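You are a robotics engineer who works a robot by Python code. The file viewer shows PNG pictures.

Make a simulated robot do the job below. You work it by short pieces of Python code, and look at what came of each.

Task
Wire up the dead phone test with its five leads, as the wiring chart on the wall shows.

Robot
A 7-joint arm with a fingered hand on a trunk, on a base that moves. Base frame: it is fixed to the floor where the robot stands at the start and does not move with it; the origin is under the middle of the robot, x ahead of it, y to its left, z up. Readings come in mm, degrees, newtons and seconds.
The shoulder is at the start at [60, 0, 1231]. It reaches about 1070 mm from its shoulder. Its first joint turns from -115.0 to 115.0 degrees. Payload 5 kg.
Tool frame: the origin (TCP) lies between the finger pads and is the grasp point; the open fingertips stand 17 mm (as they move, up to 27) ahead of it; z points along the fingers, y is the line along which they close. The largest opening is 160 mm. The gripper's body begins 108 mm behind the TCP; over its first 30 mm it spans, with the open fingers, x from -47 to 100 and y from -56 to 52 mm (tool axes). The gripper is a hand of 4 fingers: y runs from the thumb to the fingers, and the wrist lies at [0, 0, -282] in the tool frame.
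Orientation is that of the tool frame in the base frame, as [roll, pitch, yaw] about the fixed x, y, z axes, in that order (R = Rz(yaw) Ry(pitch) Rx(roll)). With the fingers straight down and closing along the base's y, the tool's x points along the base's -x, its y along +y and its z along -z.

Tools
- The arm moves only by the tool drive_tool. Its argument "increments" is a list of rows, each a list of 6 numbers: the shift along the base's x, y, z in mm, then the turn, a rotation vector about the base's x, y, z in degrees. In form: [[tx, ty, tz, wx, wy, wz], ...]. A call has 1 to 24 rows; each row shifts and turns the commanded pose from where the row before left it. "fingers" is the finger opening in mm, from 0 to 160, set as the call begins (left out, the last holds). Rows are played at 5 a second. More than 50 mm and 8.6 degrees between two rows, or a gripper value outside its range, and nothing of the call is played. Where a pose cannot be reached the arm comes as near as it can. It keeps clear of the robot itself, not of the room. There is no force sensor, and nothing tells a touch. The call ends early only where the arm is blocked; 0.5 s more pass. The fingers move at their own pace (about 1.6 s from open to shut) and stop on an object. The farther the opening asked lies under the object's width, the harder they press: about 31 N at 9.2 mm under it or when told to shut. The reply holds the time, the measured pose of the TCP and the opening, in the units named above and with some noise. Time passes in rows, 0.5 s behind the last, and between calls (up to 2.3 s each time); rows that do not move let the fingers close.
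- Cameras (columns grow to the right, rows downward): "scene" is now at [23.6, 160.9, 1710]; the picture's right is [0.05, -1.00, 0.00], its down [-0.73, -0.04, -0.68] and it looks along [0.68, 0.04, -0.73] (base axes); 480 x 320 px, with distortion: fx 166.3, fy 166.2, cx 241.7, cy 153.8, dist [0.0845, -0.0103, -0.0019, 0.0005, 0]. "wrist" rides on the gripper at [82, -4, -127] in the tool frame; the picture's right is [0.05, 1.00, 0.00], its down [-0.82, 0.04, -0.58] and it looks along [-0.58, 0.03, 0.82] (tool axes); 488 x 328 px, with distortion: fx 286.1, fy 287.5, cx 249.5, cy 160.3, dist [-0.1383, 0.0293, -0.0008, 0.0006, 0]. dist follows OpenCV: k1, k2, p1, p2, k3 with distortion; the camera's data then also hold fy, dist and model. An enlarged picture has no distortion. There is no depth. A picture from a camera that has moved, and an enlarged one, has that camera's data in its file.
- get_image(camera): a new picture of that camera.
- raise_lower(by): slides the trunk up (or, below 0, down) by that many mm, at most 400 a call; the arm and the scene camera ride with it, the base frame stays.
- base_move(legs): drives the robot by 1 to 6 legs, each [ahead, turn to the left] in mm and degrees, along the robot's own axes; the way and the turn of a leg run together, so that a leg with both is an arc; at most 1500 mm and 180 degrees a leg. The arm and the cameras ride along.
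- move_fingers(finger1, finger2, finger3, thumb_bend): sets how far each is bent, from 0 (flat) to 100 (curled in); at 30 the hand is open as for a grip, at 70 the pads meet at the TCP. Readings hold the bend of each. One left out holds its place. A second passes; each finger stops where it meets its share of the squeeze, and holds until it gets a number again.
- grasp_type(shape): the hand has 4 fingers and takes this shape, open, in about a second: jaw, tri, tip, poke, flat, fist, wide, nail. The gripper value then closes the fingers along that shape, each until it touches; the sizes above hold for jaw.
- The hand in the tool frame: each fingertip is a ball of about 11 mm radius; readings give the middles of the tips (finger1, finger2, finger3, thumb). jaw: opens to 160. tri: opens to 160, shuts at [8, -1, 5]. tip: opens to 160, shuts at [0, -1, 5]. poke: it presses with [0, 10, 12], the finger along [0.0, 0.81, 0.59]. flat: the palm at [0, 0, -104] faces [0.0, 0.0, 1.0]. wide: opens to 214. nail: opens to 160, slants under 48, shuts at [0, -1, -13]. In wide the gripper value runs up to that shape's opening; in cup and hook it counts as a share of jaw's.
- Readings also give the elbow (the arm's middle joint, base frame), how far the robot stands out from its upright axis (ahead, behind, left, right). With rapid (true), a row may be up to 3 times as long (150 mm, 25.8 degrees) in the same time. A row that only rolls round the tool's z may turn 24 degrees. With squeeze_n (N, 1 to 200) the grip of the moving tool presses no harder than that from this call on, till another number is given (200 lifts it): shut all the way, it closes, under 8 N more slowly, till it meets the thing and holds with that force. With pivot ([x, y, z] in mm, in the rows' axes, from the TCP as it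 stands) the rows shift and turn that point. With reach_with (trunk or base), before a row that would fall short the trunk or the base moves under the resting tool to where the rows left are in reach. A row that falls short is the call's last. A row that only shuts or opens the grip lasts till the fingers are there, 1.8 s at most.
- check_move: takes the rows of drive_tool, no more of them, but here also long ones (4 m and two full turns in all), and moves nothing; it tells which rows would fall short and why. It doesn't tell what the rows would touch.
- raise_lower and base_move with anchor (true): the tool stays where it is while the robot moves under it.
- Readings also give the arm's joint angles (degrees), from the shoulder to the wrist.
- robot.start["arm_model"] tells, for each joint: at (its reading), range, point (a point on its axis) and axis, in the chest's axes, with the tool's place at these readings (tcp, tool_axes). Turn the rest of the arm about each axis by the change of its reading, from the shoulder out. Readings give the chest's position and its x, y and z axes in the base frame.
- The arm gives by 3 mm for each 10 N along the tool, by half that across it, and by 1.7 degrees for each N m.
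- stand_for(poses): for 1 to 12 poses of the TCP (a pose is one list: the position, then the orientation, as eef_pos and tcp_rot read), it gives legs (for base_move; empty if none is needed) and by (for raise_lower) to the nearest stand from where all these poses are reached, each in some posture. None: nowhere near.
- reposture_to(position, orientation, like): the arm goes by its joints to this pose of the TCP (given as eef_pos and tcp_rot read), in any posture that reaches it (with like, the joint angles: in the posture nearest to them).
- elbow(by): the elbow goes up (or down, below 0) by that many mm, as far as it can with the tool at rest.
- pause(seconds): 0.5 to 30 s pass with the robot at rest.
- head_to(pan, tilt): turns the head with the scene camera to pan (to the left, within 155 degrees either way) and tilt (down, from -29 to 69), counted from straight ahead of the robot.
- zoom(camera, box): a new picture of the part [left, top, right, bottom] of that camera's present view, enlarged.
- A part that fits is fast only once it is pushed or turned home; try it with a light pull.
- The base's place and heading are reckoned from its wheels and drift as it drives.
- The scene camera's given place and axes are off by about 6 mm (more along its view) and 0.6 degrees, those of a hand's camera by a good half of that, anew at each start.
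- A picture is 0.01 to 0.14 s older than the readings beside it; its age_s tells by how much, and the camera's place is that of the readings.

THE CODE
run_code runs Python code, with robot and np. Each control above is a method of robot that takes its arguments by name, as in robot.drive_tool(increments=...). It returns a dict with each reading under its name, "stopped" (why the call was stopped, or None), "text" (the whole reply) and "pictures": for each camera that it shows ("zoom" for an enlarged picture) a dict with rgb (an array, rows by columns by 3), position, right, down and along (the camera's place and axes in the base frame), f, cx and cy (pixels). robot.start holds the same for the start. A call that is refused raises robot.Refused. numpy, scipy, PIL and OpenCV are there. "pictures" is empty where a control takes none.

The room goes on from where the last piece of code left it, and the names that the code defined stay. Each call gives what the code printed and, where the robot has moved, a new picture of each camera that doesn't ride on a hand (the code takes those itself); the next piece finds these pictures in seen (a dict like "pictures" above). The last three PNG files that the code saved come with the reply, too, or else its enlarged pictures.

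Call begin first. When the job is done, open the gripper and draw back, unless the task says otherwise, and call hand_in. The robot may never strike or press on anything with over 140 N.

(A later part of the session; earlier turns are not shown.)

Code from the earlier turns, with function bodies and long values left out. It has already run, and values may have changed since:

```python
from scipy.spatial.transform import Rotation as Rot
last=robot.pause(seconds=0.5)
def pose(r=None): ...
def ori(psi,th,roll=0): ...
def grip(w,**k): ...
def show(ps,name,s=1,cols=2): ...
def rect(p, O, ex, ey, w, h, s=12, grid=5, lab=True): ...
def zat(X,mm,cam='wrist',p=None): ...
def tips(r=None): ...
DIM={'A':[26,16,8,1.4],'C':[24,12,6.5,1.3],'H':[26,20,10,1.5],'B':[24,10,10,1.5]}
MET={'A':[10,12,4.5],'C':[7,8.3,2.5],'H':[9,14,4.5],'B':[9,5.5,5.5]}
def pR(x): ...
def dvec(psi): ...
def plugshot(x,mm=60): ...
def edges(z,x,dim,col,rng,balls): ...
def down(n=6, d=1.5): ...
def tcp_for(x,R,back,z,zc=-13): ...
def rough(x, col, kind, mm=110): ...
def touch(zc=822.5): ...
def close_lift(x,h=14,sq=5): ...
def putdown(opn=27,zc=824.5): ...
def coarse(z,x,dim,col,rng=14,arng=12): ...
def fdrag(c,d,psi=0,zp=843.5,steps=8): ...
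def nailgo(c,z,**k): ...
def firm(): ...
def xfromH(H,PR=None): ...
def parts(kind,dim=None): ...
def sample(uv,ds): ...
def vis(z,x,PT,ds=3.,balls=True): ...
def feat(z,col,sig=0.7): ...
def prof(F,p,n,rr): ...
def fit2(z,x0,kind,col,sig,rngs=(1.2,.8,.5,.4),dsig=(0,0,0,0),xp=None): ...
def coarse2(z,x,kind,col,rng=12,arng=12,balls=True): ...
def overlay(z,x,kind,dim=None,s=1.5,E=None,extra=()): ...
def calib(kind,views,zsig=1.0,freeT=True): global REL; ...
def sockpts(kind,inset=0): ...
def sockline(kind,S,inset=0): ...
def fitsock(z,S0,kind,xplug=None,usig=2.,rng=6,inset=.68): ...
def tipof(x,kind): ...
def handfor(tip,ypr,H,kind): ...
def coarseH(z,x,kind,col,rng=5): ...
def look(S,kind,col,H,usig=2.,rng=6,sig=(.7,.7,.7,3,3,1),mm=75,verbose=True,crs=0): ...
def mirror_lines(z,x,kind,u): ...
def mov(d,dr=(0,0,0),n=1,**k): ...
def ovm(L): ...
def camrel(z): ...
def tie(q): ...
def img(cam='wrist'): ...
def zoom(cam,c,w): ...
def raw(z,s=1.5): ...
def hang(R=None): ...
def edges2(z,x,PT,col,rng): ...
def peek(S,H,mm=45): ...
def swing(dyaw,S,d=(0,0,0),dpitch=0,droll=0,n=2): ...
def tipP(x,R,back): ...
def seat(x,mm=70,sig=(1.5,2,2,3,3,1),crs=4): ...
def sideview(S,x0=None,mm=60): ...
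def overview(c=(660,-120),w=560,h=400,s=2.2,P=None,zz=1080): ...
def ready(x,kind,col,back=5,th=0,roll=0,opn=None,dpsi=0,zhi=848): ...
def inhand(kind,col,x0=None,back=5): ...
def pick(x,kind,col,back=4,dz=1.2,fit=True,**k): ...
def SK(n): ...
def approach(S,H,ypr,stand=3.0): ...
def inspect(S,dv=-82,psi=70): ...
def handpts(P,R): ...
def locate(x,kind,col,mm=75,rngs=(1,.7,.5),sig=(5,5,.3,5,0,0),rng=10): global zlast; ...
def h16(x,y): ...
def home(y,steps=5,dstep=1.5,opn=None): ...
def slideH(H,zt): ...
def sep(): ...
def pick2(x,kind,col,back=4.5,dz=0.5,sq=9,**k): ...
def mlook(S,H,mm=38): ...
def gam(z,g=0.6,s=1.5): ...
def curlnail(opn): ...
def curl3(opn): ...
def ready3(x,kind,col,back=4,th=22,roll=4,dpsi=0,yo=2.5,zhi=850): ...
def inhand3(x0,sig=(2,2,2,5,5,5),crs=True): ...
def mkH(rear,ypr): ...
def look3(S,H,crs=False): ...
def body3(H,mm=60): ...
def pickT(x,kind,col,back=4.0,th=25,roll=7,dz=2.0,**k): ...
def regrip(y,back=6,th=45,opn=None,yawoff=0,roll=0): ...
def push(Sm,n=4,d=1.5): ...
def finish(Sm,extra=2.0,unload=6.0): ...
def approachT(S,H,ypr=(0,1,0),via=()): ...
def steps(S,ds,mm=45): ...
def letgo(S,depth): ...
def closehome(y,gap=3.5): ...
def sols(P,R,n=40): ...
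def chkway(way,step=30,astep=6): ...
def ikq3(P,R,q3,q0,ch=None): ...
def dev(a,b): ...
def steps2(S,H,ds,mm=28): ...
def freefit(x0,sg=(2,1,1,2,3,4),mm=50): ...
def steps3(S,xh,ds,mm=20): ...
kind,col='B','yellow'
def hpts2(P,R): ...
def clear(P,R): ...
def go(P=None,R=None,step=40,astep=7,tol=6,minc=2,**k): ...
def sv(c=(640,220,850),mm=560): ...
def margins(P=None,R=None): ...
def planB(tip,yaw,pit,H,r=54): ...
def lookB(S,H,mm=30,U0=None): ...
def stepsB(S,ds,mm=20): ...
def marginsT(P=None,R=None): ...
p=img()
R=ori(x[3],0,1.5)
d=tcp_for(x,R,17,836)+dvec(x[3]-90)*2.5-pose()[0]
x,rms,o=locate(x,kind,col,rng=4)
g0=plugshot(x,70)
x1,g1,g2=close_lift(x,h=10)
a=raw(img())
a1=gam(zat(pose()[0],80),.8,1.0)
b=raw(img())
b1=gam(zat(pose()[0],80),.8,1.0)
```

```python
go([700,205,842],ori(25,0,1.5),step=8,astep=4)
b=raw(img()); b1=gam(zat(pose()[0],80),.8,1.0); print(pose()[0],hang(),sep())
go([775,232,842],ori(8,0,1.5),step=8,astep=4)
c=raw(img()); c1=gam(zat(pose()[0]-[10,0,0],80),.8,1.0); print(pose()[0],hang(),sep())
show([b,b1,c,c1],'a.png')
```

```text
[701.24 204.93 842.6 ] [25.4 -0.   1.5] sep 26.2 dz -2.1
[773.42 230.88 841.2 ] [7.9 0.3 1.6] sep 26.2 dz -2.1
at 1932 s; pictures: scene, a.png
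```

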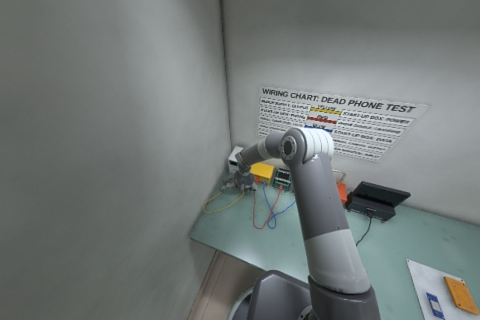

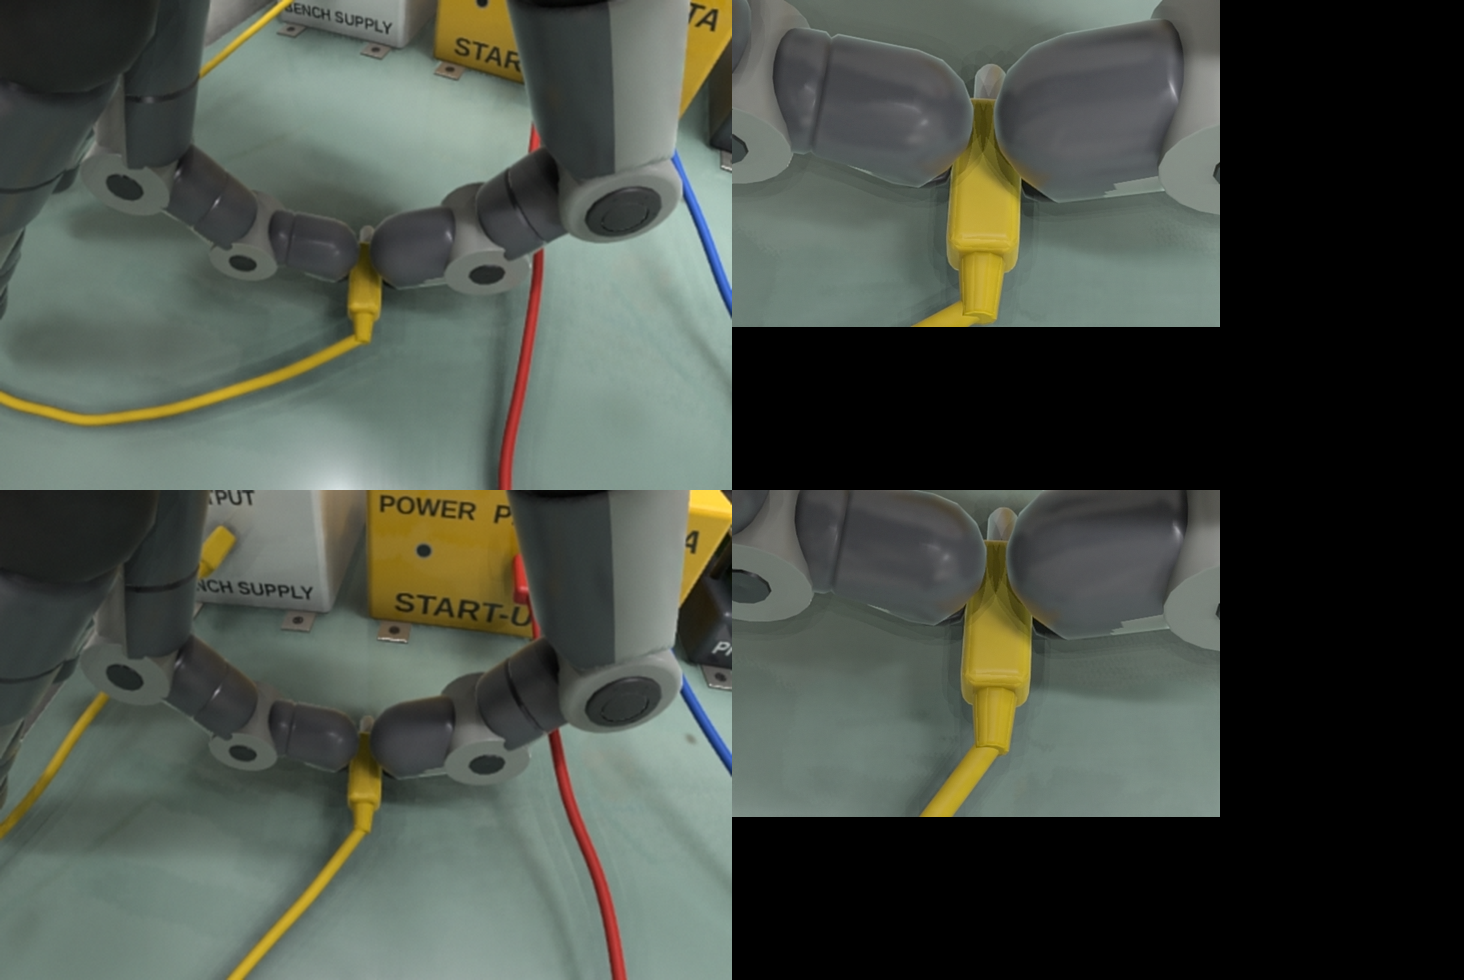

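```python
go([762,236,840],ori(6,0,1.5),step=6)
touch(825.5); grip(23,squeeze_n=200); mov([0,0,14],n=2)
x=np.r_[pose()[0][:2]-dvec(6)[:2]*17,827,6,0,0]
x,rms,o=locate(x,kind,col); print(x,rms)
show([o,raw(img())],'a.png')
```

```text
touch z 826.6 roll 1.5
[743.74 231.47 827.98   9.18   0.     0.  ] 0.014940731991157481
at 1937 s; pictures: scene, a.png
```

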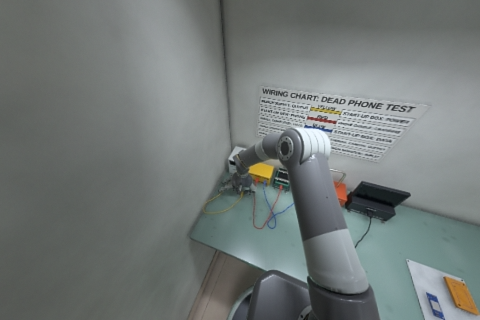

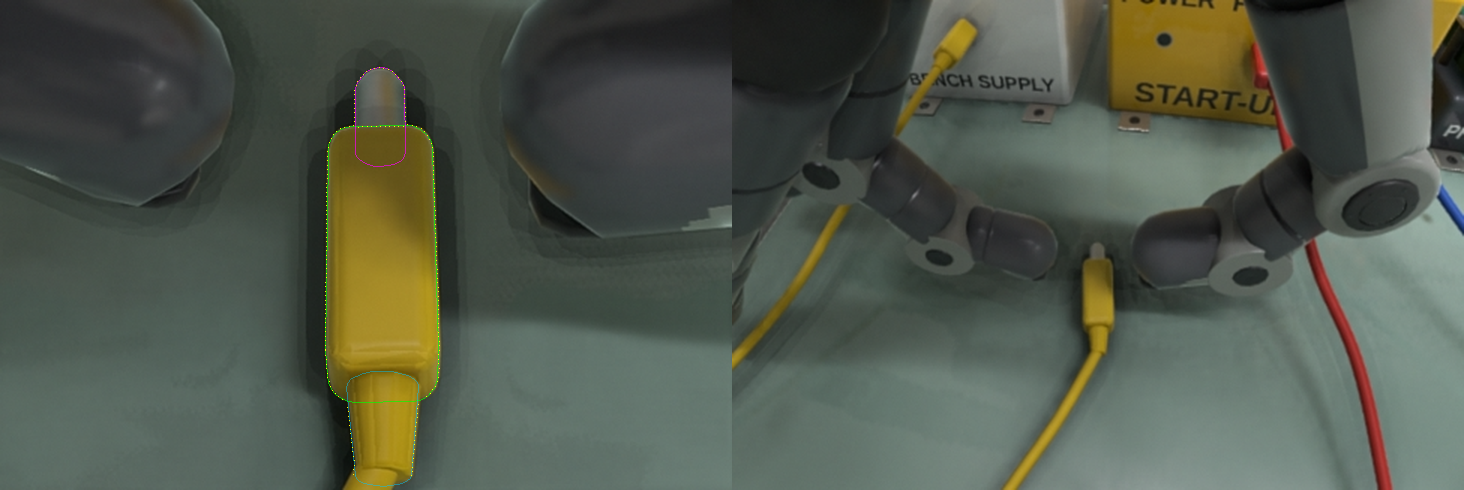

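```python
mov([0,0,12],n=2)
H=pickT(x,kind,col,back=4,th=24,roll=6.5,dz=2.0)
```

```text
loc [743.35 232.39 827.24   9.32   0.     0.  ] 0.04437385027082119
loc [742.39 230.98 828.15   9.12   0.     0.  ] 0.03679914628986883 off [-0.88 -0.36]
loc [743.14 231.85 827.51   9.03   0.     0.  ] 0.03369973298393264 off [ 1.05 -0.42]
loc [743.43 232.38 828.13   9.07   0.     0.  ] 0.029564733019746662 off [0.63 0.24]
touch z 824.1 roll 6.13
shut nail 3.1 [[30.1, 108.3, -2.2], [0.2, 10.3, -12.7], [-29.5, 100.6, 2.4], [0.3, -16.3, -14.0]] [16.0, 74.0, 22.0, 59.0]
lift nail 3.3 [[29.5, 100.6, 2.6], [0.2, 10.3, -12.7], [-29.6, 99.9, 2.4], [0.3, -16.3, -14.0]] [21.0, 74.0, 22.0, 59.0]
in hand rear [ 7.06 -2.74 -3.69] tip [-27.49  -4.19  10.1 ] ypr [ -2.41 -21.74  -5.64] world [743.54 230.19 837.11   7.03   1.84   1.64] rms 0.019 sep 26.6 dz -1.3
full nail 0.9 [[29.5, 102.1, 1.3], [0.2, 10.3, -12.7], [-30.4, 101.8, 0.9], [-0.2, -16.8, -13.5]] [21.0, 74.0, 21.0, 59.0]
full nail 1.0 [[30.0, 95.3, 3.6], [-0.3, 10.6, -10.9], [-30.0, 96.0, 3.7], [-0.2, -16.8, -13.5]] [27.0, 74.0, 27.0, 59.0]
flat fingers 131.2 [[29.7, 126.2, -16.4], [-0.3, 10.6, -10.9], [-29.7, 125.5, -15.5], [-0.2, -16.8, -13.5]] [0.0, 74.0, 0.0, 59.0]
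t 1949.7 rear [ 7.24 -2.89 -3.39] tip [-27.38  -4.28  10.25] ypr [ -2.31 -21.49  -6.1 ] world [7.09 2.1  1.15] rms 0.021 [10.6, -10.9] [-16.8, -13.5]
at 1950 s; pictures: scene, a.png
```

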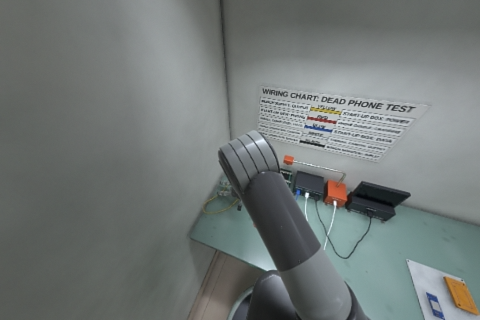

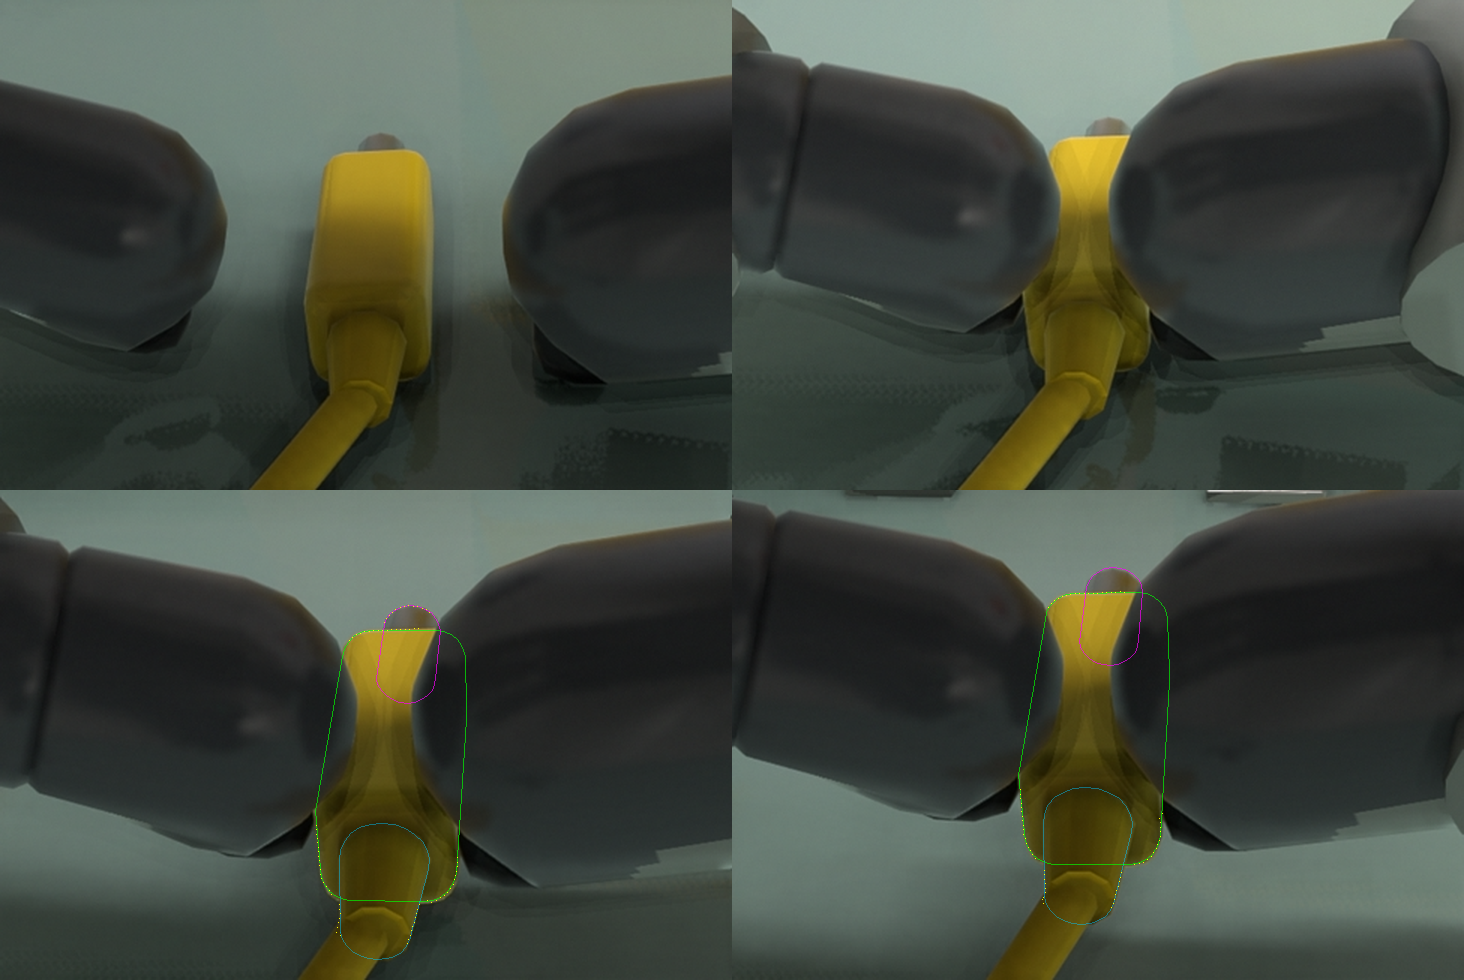

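```python
S=np.array([869.5,219,866.5])
P,R=handfor(S-[11,0,0],(2.5,1,-3),H,kind); print(P,clear(P,R))
S,H=approachT(S,H,ypr=(2.5,1,-3),via=[([800,230,862],(5,1,-1))])
print(hang(),tips())
```

```text
[829.03 220.92 865.61] (np.float64(16.246587684486826), 'sup:2')
t 1952.2 rear [ 7.24 -2.9  -3.38] tip [-27.4   -4.48  10.17] ypr [ -2.61 -21.35  -4.67] world [ 2.31  1.26 -1.55] rms 0.020 [10.6, -10.9] [-16.8, -13.5]
t 1953.3 rear [ 7.41 -2.85 -3.07] tip [-27.5   -4.67   9.75] ypr [ -3.   -20.13  -8.43] world [ 1.86  2.19 -6.27] rms 0.036 [10.6, -10.9] [-16.8, -13.5]
TCP [830.31 219.43 865.5 ] hand [ 4.3 22.4  1.1] sock [873.24 219.03 866.48] 120 tip-sock (fixed H) [-13.5   -1.88   0.41] ypr [ 1.86  2.19 -6.27] f3 [841.5  345.81 893.37]
[ 4.3 22.4  1.1] [[786.34 342.34 871.58]
 [825.59 229.49 875.88]
 [841.5  345.81 893.37]
 [826.77 202.06 877.76]]
at 1953 s; pictures: scene, a.png
```

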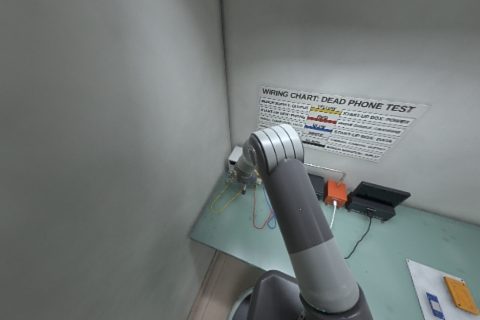

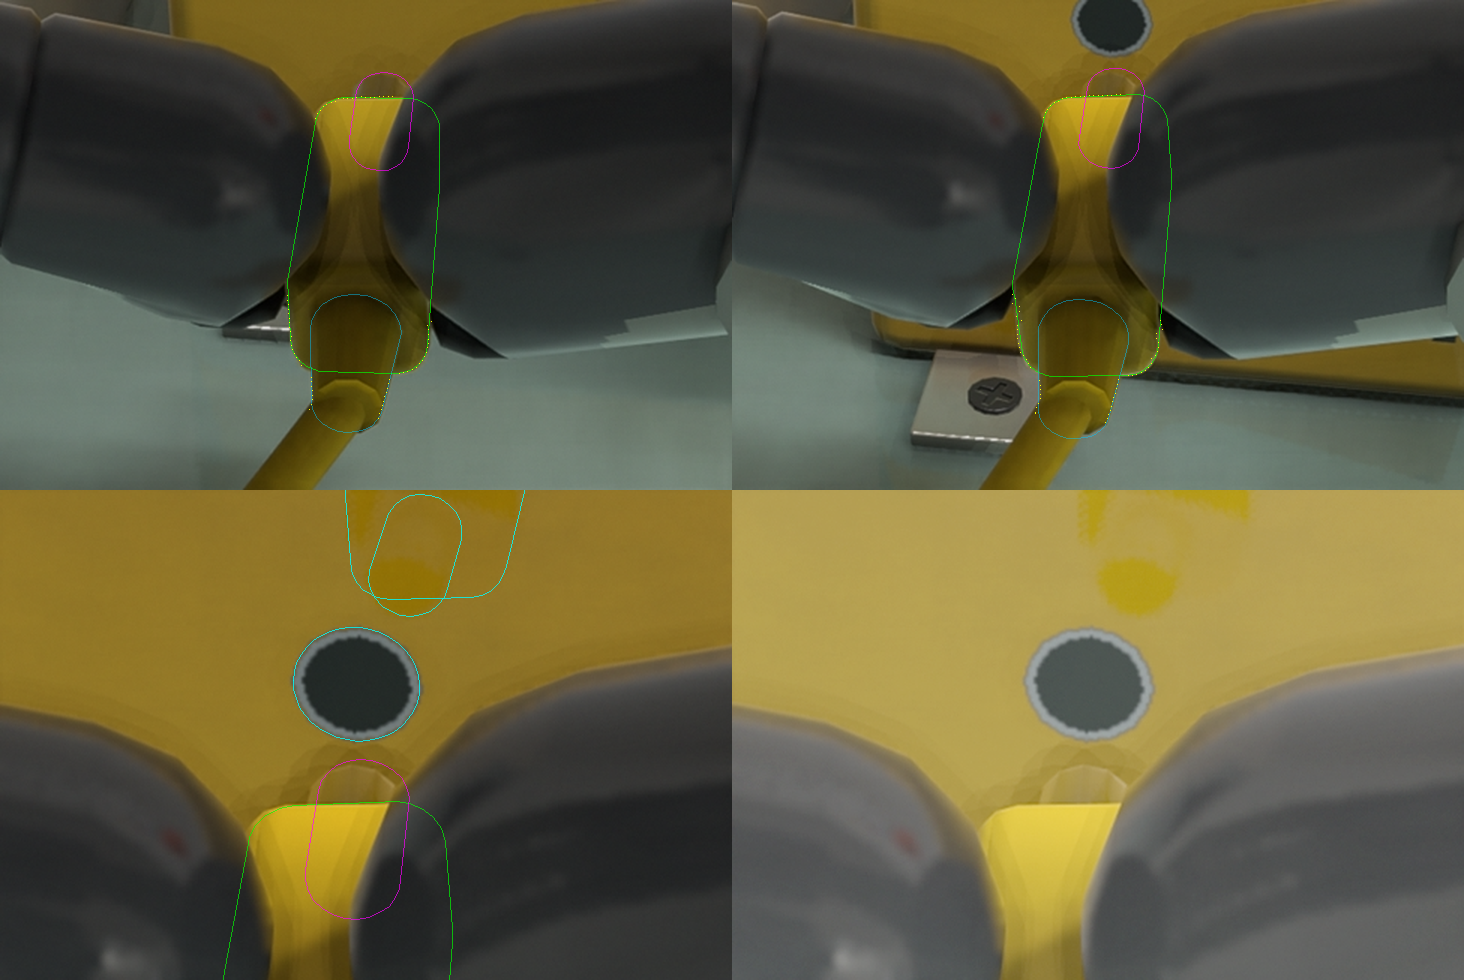

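```python
H=(np.array([7.24,-2.9,-3.38]),np.diag([-1,1,-1.])@Rot.from_euler('ZYX',[-2.3,21.4,-5.8],degrees=True).as_matrix())
print(H[0]+H[1][:,0]*(DIM[kind][0]+MET[kind][0]))
S,z2,oo=mlook(S,H,44)
d=S-[7,0,-0.2]-tipof(xfromH(H),kind); print(d)
mov(d,n=3)
S,z3,o3=mlook(S,H,36)
show([oo[0],gam(z2),o3[0],gam(z3)],'a.png')
```

```text
[-27.4   -4.29  10.2 ]
TCP [830.31 219.43 865.5 ] hand [ 4.3 22.4  1.1] sock [873.28 219.03 866.46] 120 tip-sock (fixed H) [-13.49  -1.49  -0.03] ypr [ 2.56  0.95 -3.91] f3 [841.5  345.81 893.37]
[6.49 1.49 0.23]
TCP [836.67 222.38 864.6 ] hand [ 4.4 22.5  1.1] sock [873.24 220.16 865.62] 71 tip-sock (fixed H) [-7.1   0.38 -0.04] ypr [ 2.66  1.05 -3.9 ] f3 [847.59 348.77 892.51]
at 1954 s; pictures: scene, a.png
```

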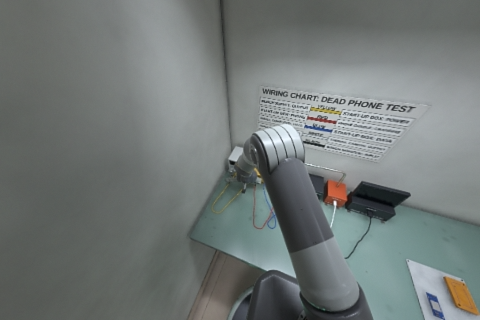

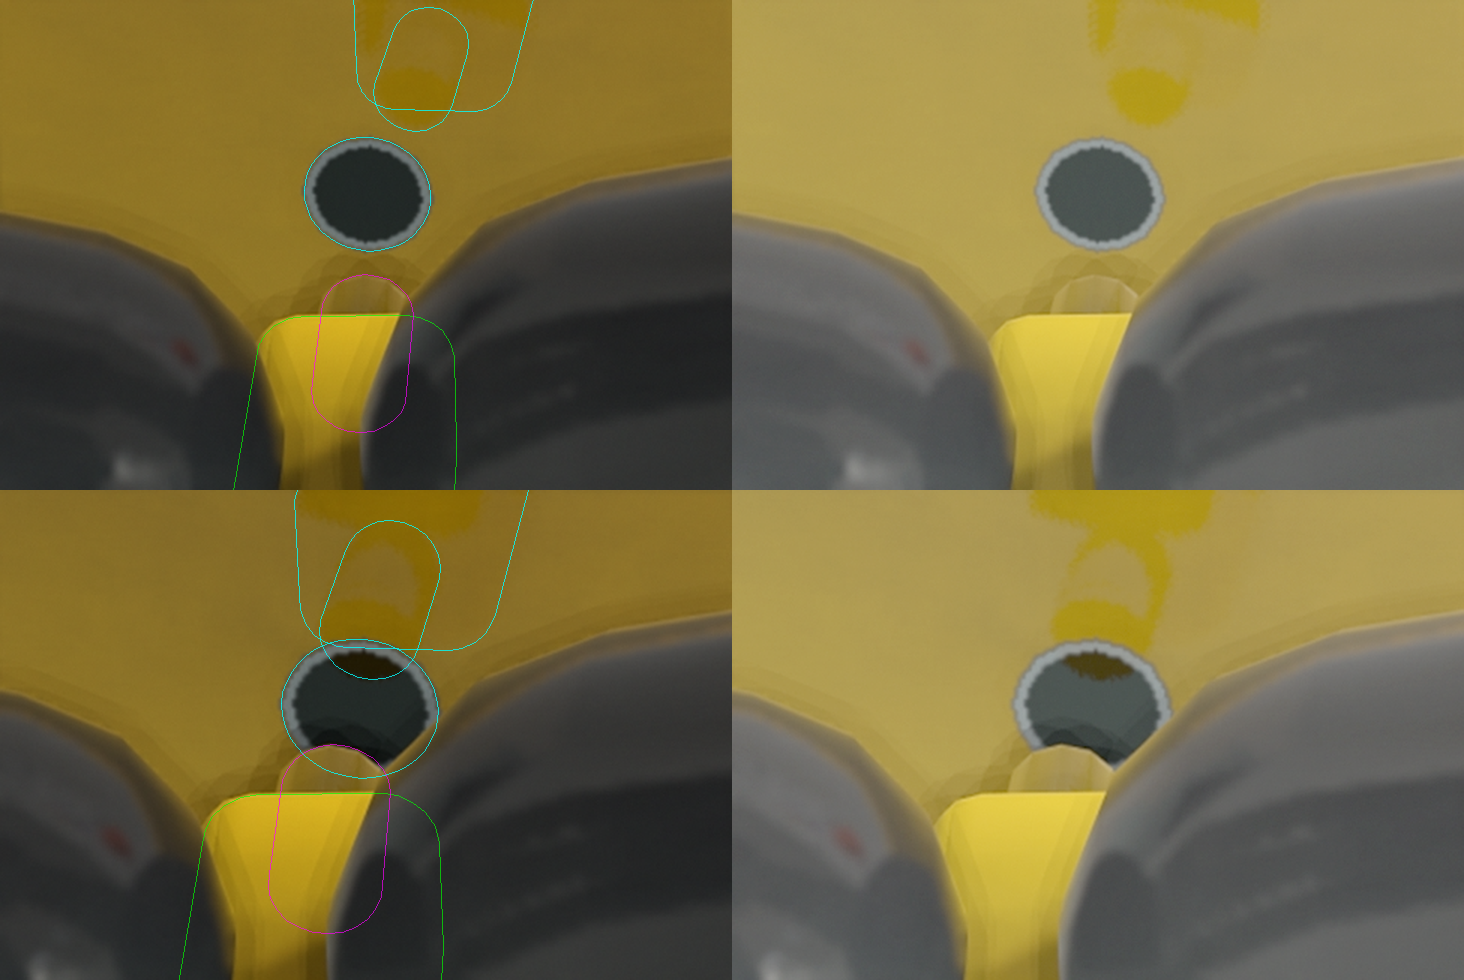

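```python
mov([4.5,-0.45,0.1],n=2)
S3,z,oo=lookB(S,H,28,U0=873.2)
show(oo+[raw(img()),gam(zat(S,20),.5,1.0)],'a.png')
```

```text
TCP [839.83 221.43 865.4 ] size-u 870.7 sock [873.2  219.98 864.5 ] 53 tip-sock [-3.9  -0.44  1.93] ypr [ 2.56  1.15 -3.9 ] ray [ 1.    0.09 -0.56] wall 45.2 bench 72.9 f3 [851. 348. 893.]
at 1955 s; pictures: scene, a.png
```

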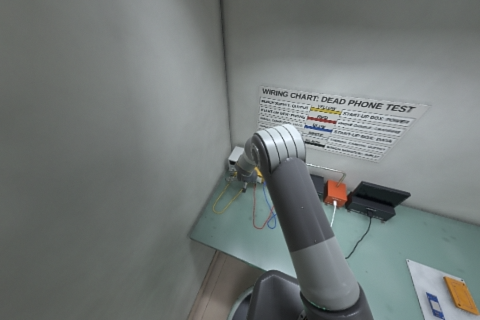

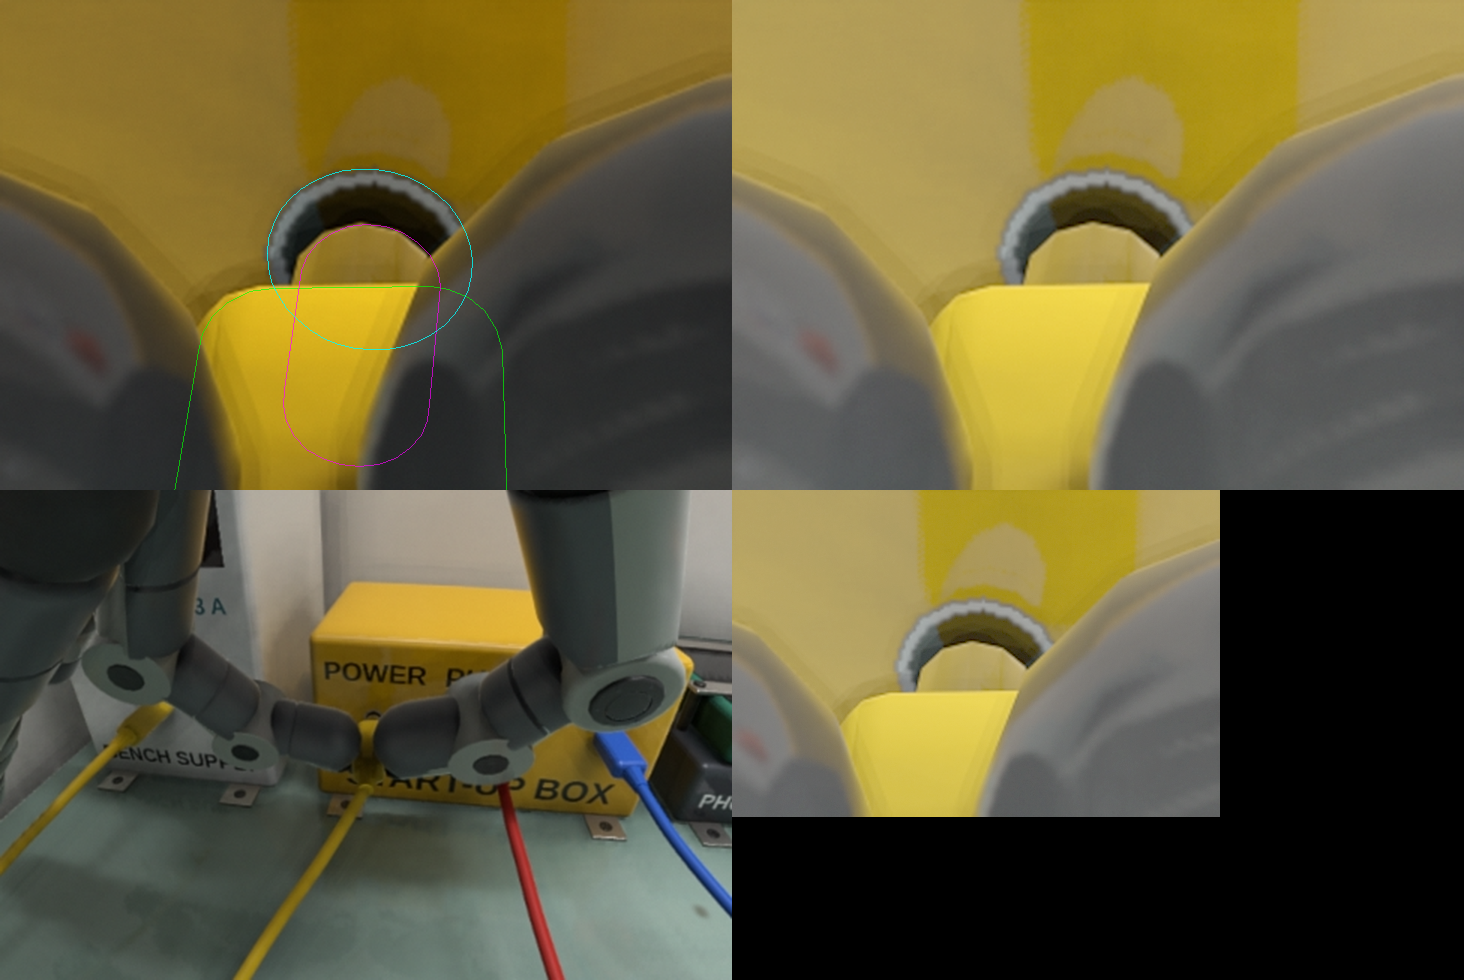

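```python
ims=[]
for du in (871.0,872.0,873.2):
    d=S3-z['position']; Sx=z['position']+d*(du-z['position'][0])/d[0]
    x2=xfromH(H,z['pose']); print(du,tipof(x2,kind)-Sx)
Sn,z4,o4=mlook(np.array([871.5,220.,865.5]),H,28)
show([o4[0],gam(z4)],'a.png')
```

```text
871.0 [-1.7  -0.25  0.7 ]
872.0 [-2.7  -0.34  1.26]
873.2 [-3.9  -0.44  1.93]
TCP [839.83 221.43 865.4 ] hand [ 4.3 22.6  1.1] sock [871.47 219.85 865.45] 53 tip-sock (fixed H) [-2.17 -0.32  0.99] ypr [ 2.56  1.15 -3.9 ] f3 [850.92 347.8  893.34]
at 1955 s; pictures: a.png
```

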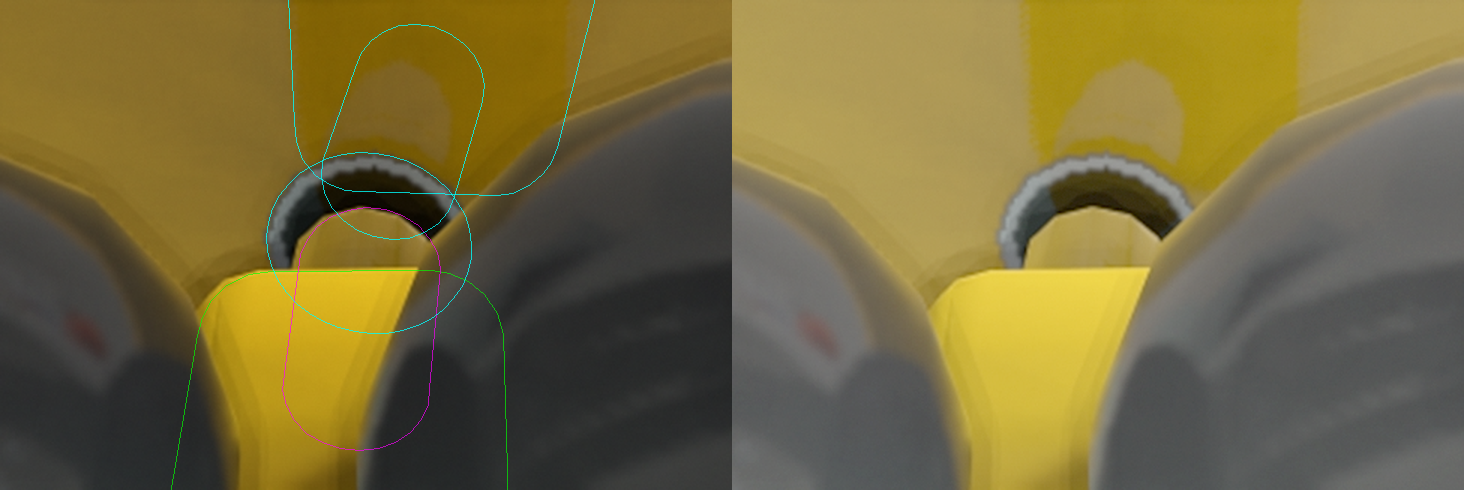

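```python
S=np.array([870.7,219.8,865.9])
stepsB(S,[[0.6,0.05,-0.5],[1.0,0,0],[1.0,0,0]])
```

```text
[842.17 222.13 865.9 ] [ 4.3 22.6  1.1] sep 27.4 dz -2.6 wall 44.5 bench 73.4 f3 [853. 348. 894.]
[842.45 221.4  865.7 ] [ 4.3 22.6  1.1] sep 27.4 dz -2.6 wall 45.2 bench 73.2 f3 [854. 348. 894.]
[843.59 221.65 865.1 ] [ 4.4 22.5  1.2] sep 27.4 dz -2.6 wall 45.1 bench 72.5 f3 [854. 348. 893.]
at 1957 s; pictures: scene, a.png
```

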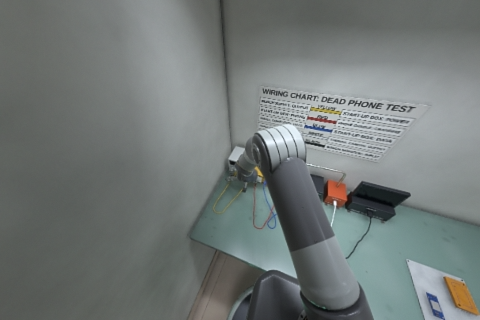

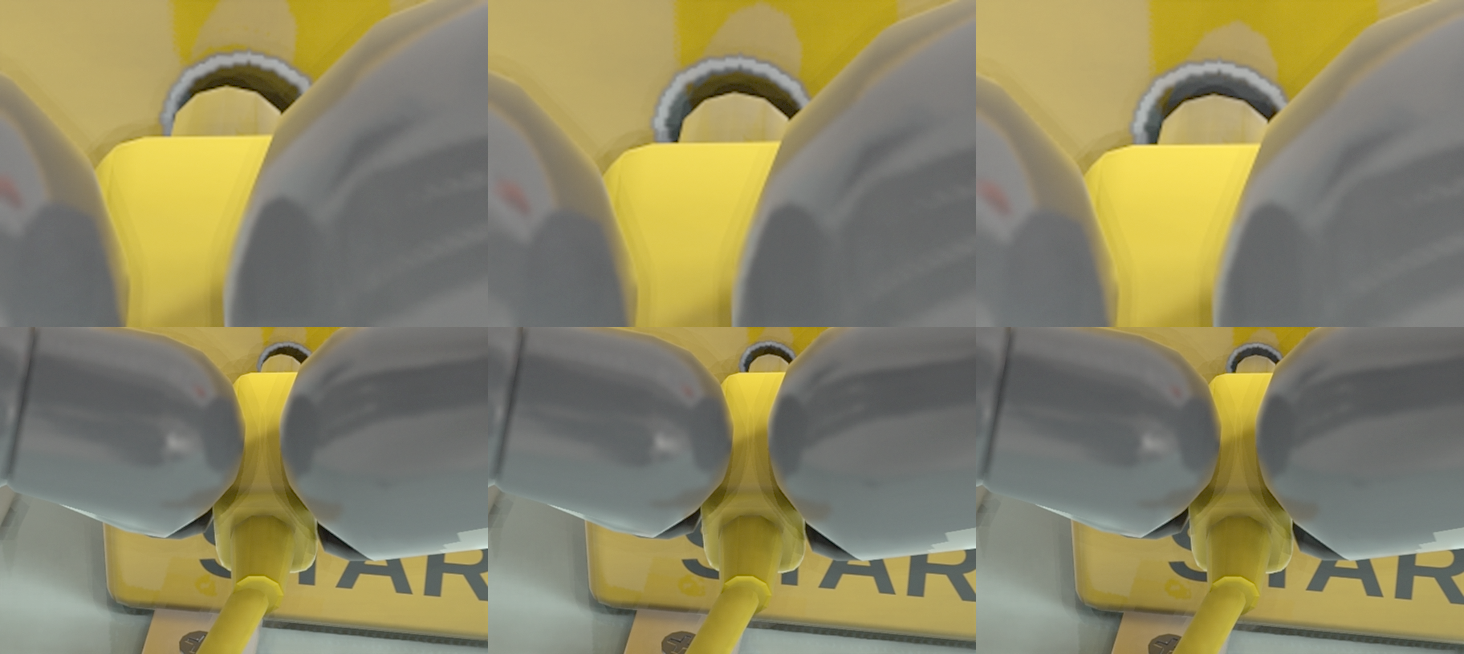

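```python
stepsB(S,[[1.0,0,0.15],[1.0,0,0],[1.0,0,0]])
```

```text
[844.07 221.49 864.9 ] [ 4.4 22.5  1.2] sep 27.4 dz -2.6 wall 45.2 bench 72.3 f3 [855. 348. 893.]
[844.83 220.93 865.5 ] [ 4.4 22.5  1.2] sep 27.4 dz -2.6 wall 45.8 bench 72.9 f3 [856. 347. 894.]
[845.05 220.96 865.5 ] [ 4.4 22.5  1.2] sep 27.4 dz -2.6 wall 45.7 bench 72.9 f3 [856. 347. 894.]
at 1958 s; pictures: scene, a.png
```

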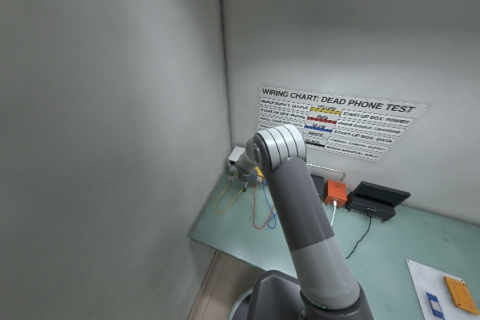

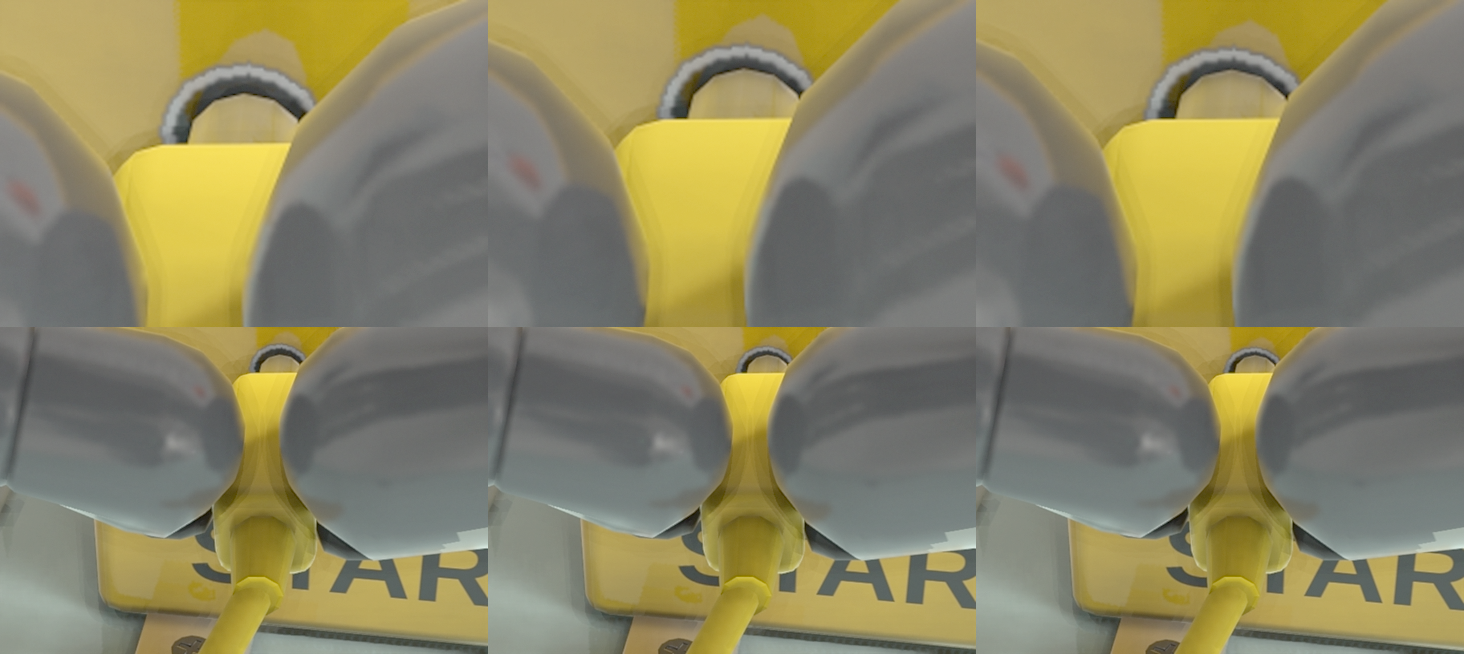

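```python
x0=xfromH(H); print('tip',tipof(x0,kind))
z=zat(S,16); x2=xfromH(H,z['pose']); t=tipof(x2,kind)
S2,r2,n=fitsock(z,S.copy(),kind,x2,3,3); print('size-based',S2,n,t-S2)
ims=[gam(z,.6)]
for dep in (0,1.5,3):
    d=S2-z['position']; Sx=z['position']+d*(t[0]-dep-z['position'][0])/d[0]
    print(dep,t-Sx)
    ims.append(overlay(z,x2,kind,extra=[sockline(kind,Sx)]+mirror_lines(z,x2,kind,Sx[0])))
show(ims,'a.png')
```

```text
tip [874.52 219.14 866.48]
size-based [871.01 219.47 867.31] 34 [ 3.51 -0.34 -0.84]
0 [ 0.   -0.67  1.17]
1.5 [ 1.5  -0.53  0.31]
3 [ 3.   -0.39 -0.54]
at 1958 s; pictures: a.png
```

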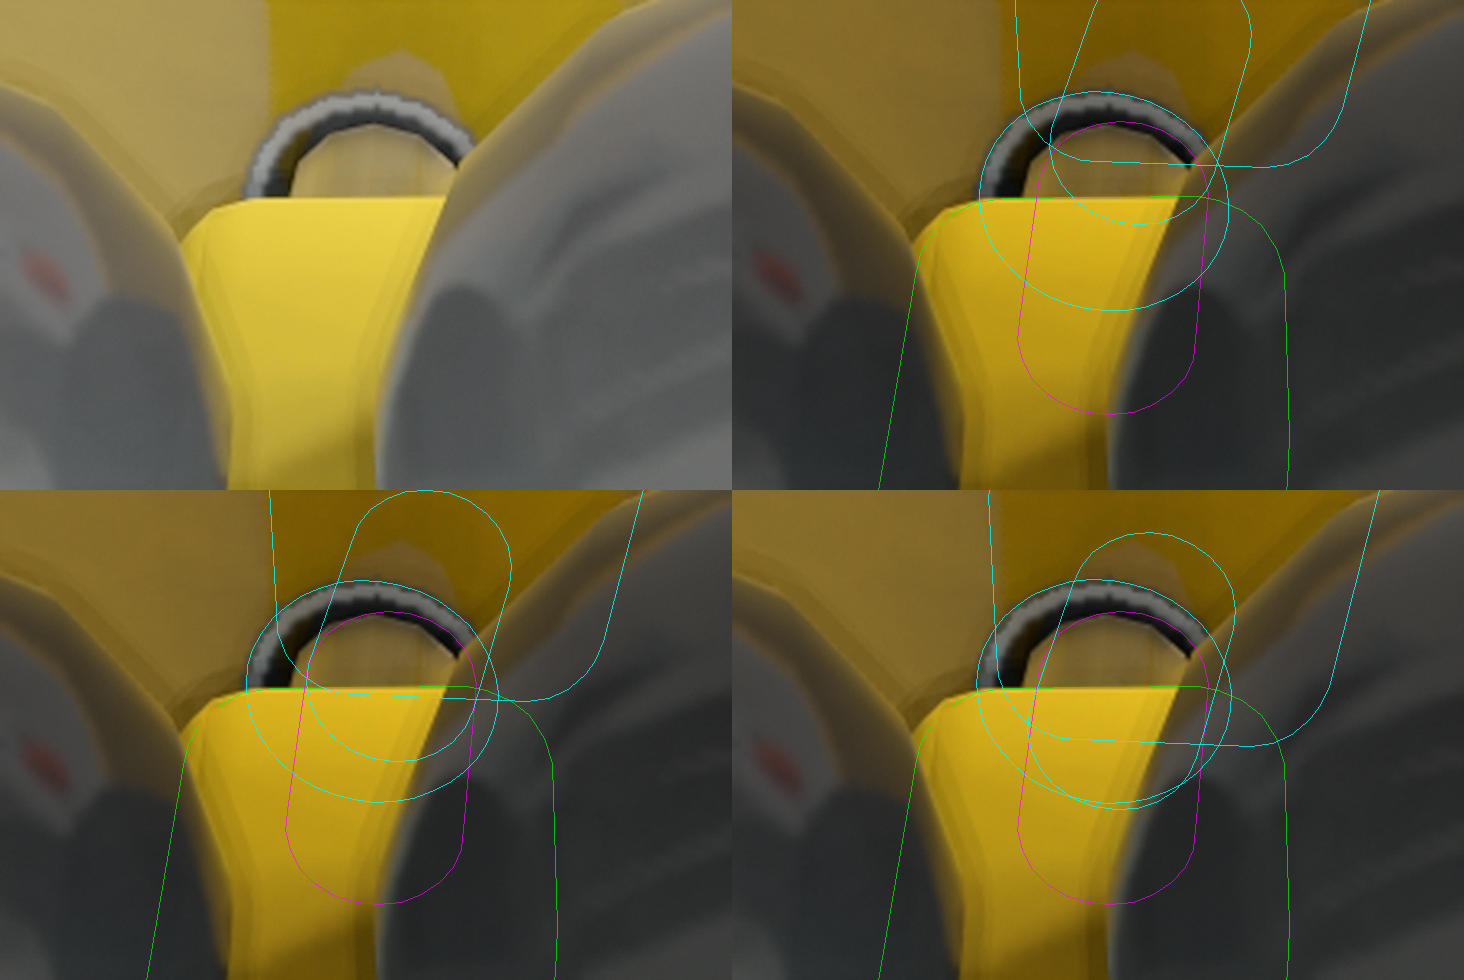

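```python
stepsB(S,[[1.0,0.2,0.0],[1.0,0,0],[1.0,0,0]])
```

```text
[845.36 220.96 865.8 ] [ 4.4 22.5  1.1] sep 27.4 dz -2.6 wall 45.7 bench 73.3 f3 [856. 347. 894.]
[845.68 220.96 865.8 ] [ 4.4 22.5  1.1] sep 27.4 dz -2.6 wall 45.7 bench 73.3 f3 [857. 347. 894.]
[847.07 221.34 865.4 ] [ 4.4 22.5  1.1] sep 27.4 dz -2.6 wall 45.3 bench 72.9 f3 [858. 348. 893.]
at 1960 s; pictures: scene, a.png
```

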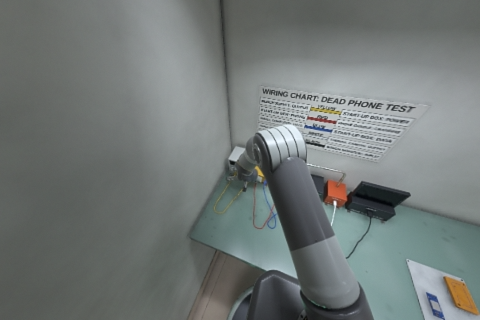

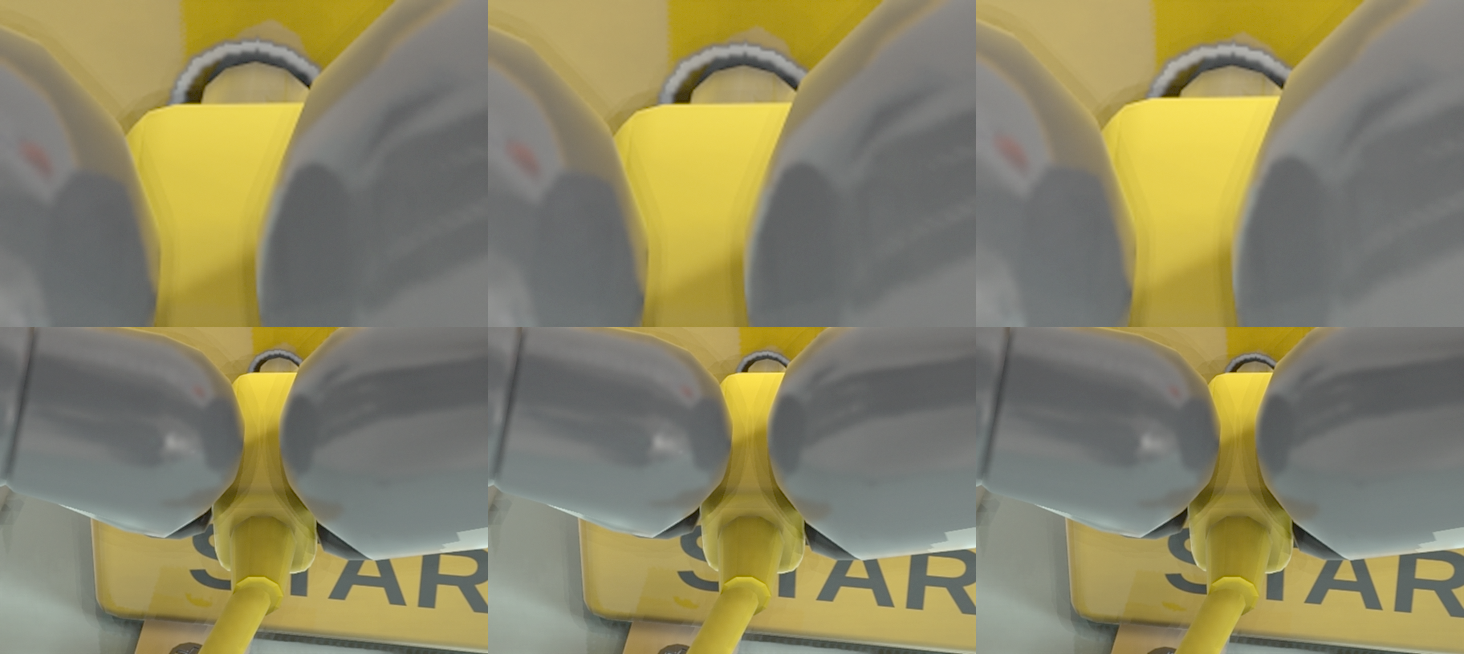

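```python
stepsB(S,[[1.0,0,0.0],[1.0,0,0],[1.0,0,0]])
```

```text
[847.07 221.34 865.4 ] [ 4.4 22.5  1.1] sep 27.4 dz -2.6 wall 45.3 bench 72.9 f3 [858. 348. 893.]
[847.51 220.45 864.9 ] [ 4.3 22.4  1. ] sep 26.5 dz -2.2 wall 46.1 bench 72.6 f3 [859. 347. 893.]
[848.05 220.49 864.9 ] [ 4.5 22.2  0.9] sep 26.5 dz -2.2 wall 46.2 bench 72.8 f3 [859. 347. 892.]
at 1962 s; pictures: scene, a.png
```

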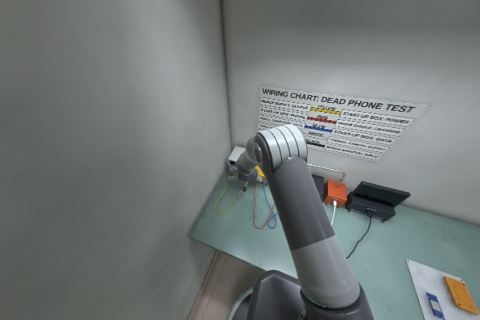

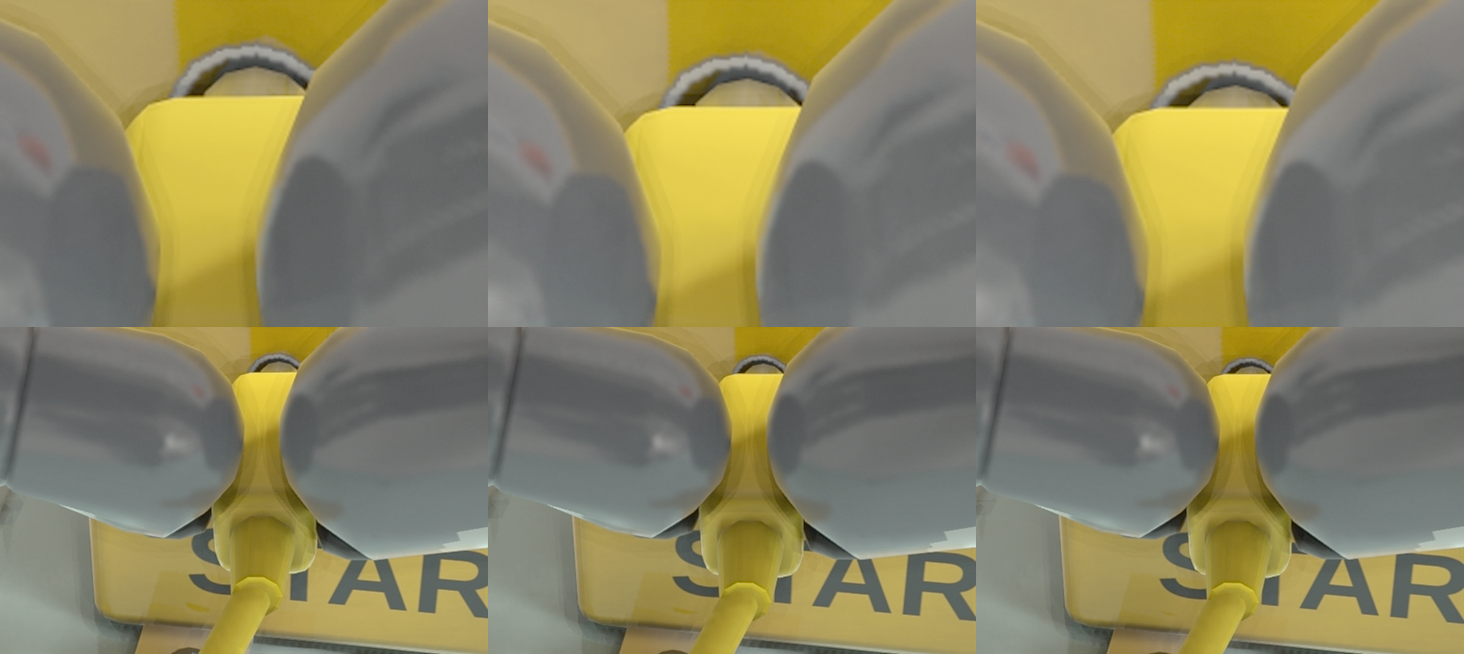

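```python
stepsB(S,[[1.0,0,0.0],[0.8,0,0]])
S=np.array([871.5,219.3,866.3])
y=letgo(S,4.0); print(y)
```

```text
[848.62 221.88 865.5 ] [ 4.2 22.2  0.7] sep 26.6 dz -3.1 wall 44.5 bench 73.6 f3 [860. 348. 892.]
[848.62 221.88 865.5 ] [ 4.2 22.2  0.8] sep 26.6 dz -3.1 wall 44.5 bench 73.5 f3 [860. 348. 893.]
plug [821.51 214.5  877.77   2.54  -1.33  -2.3 ] rms 0.054 balls mid in plug frame [ 5.02  3.64 19.72]
[821.51 214.5  877.77   2.54  -1.33  -2.3 ]
at 1966 s; pictures: scene, a.png, b.png
```

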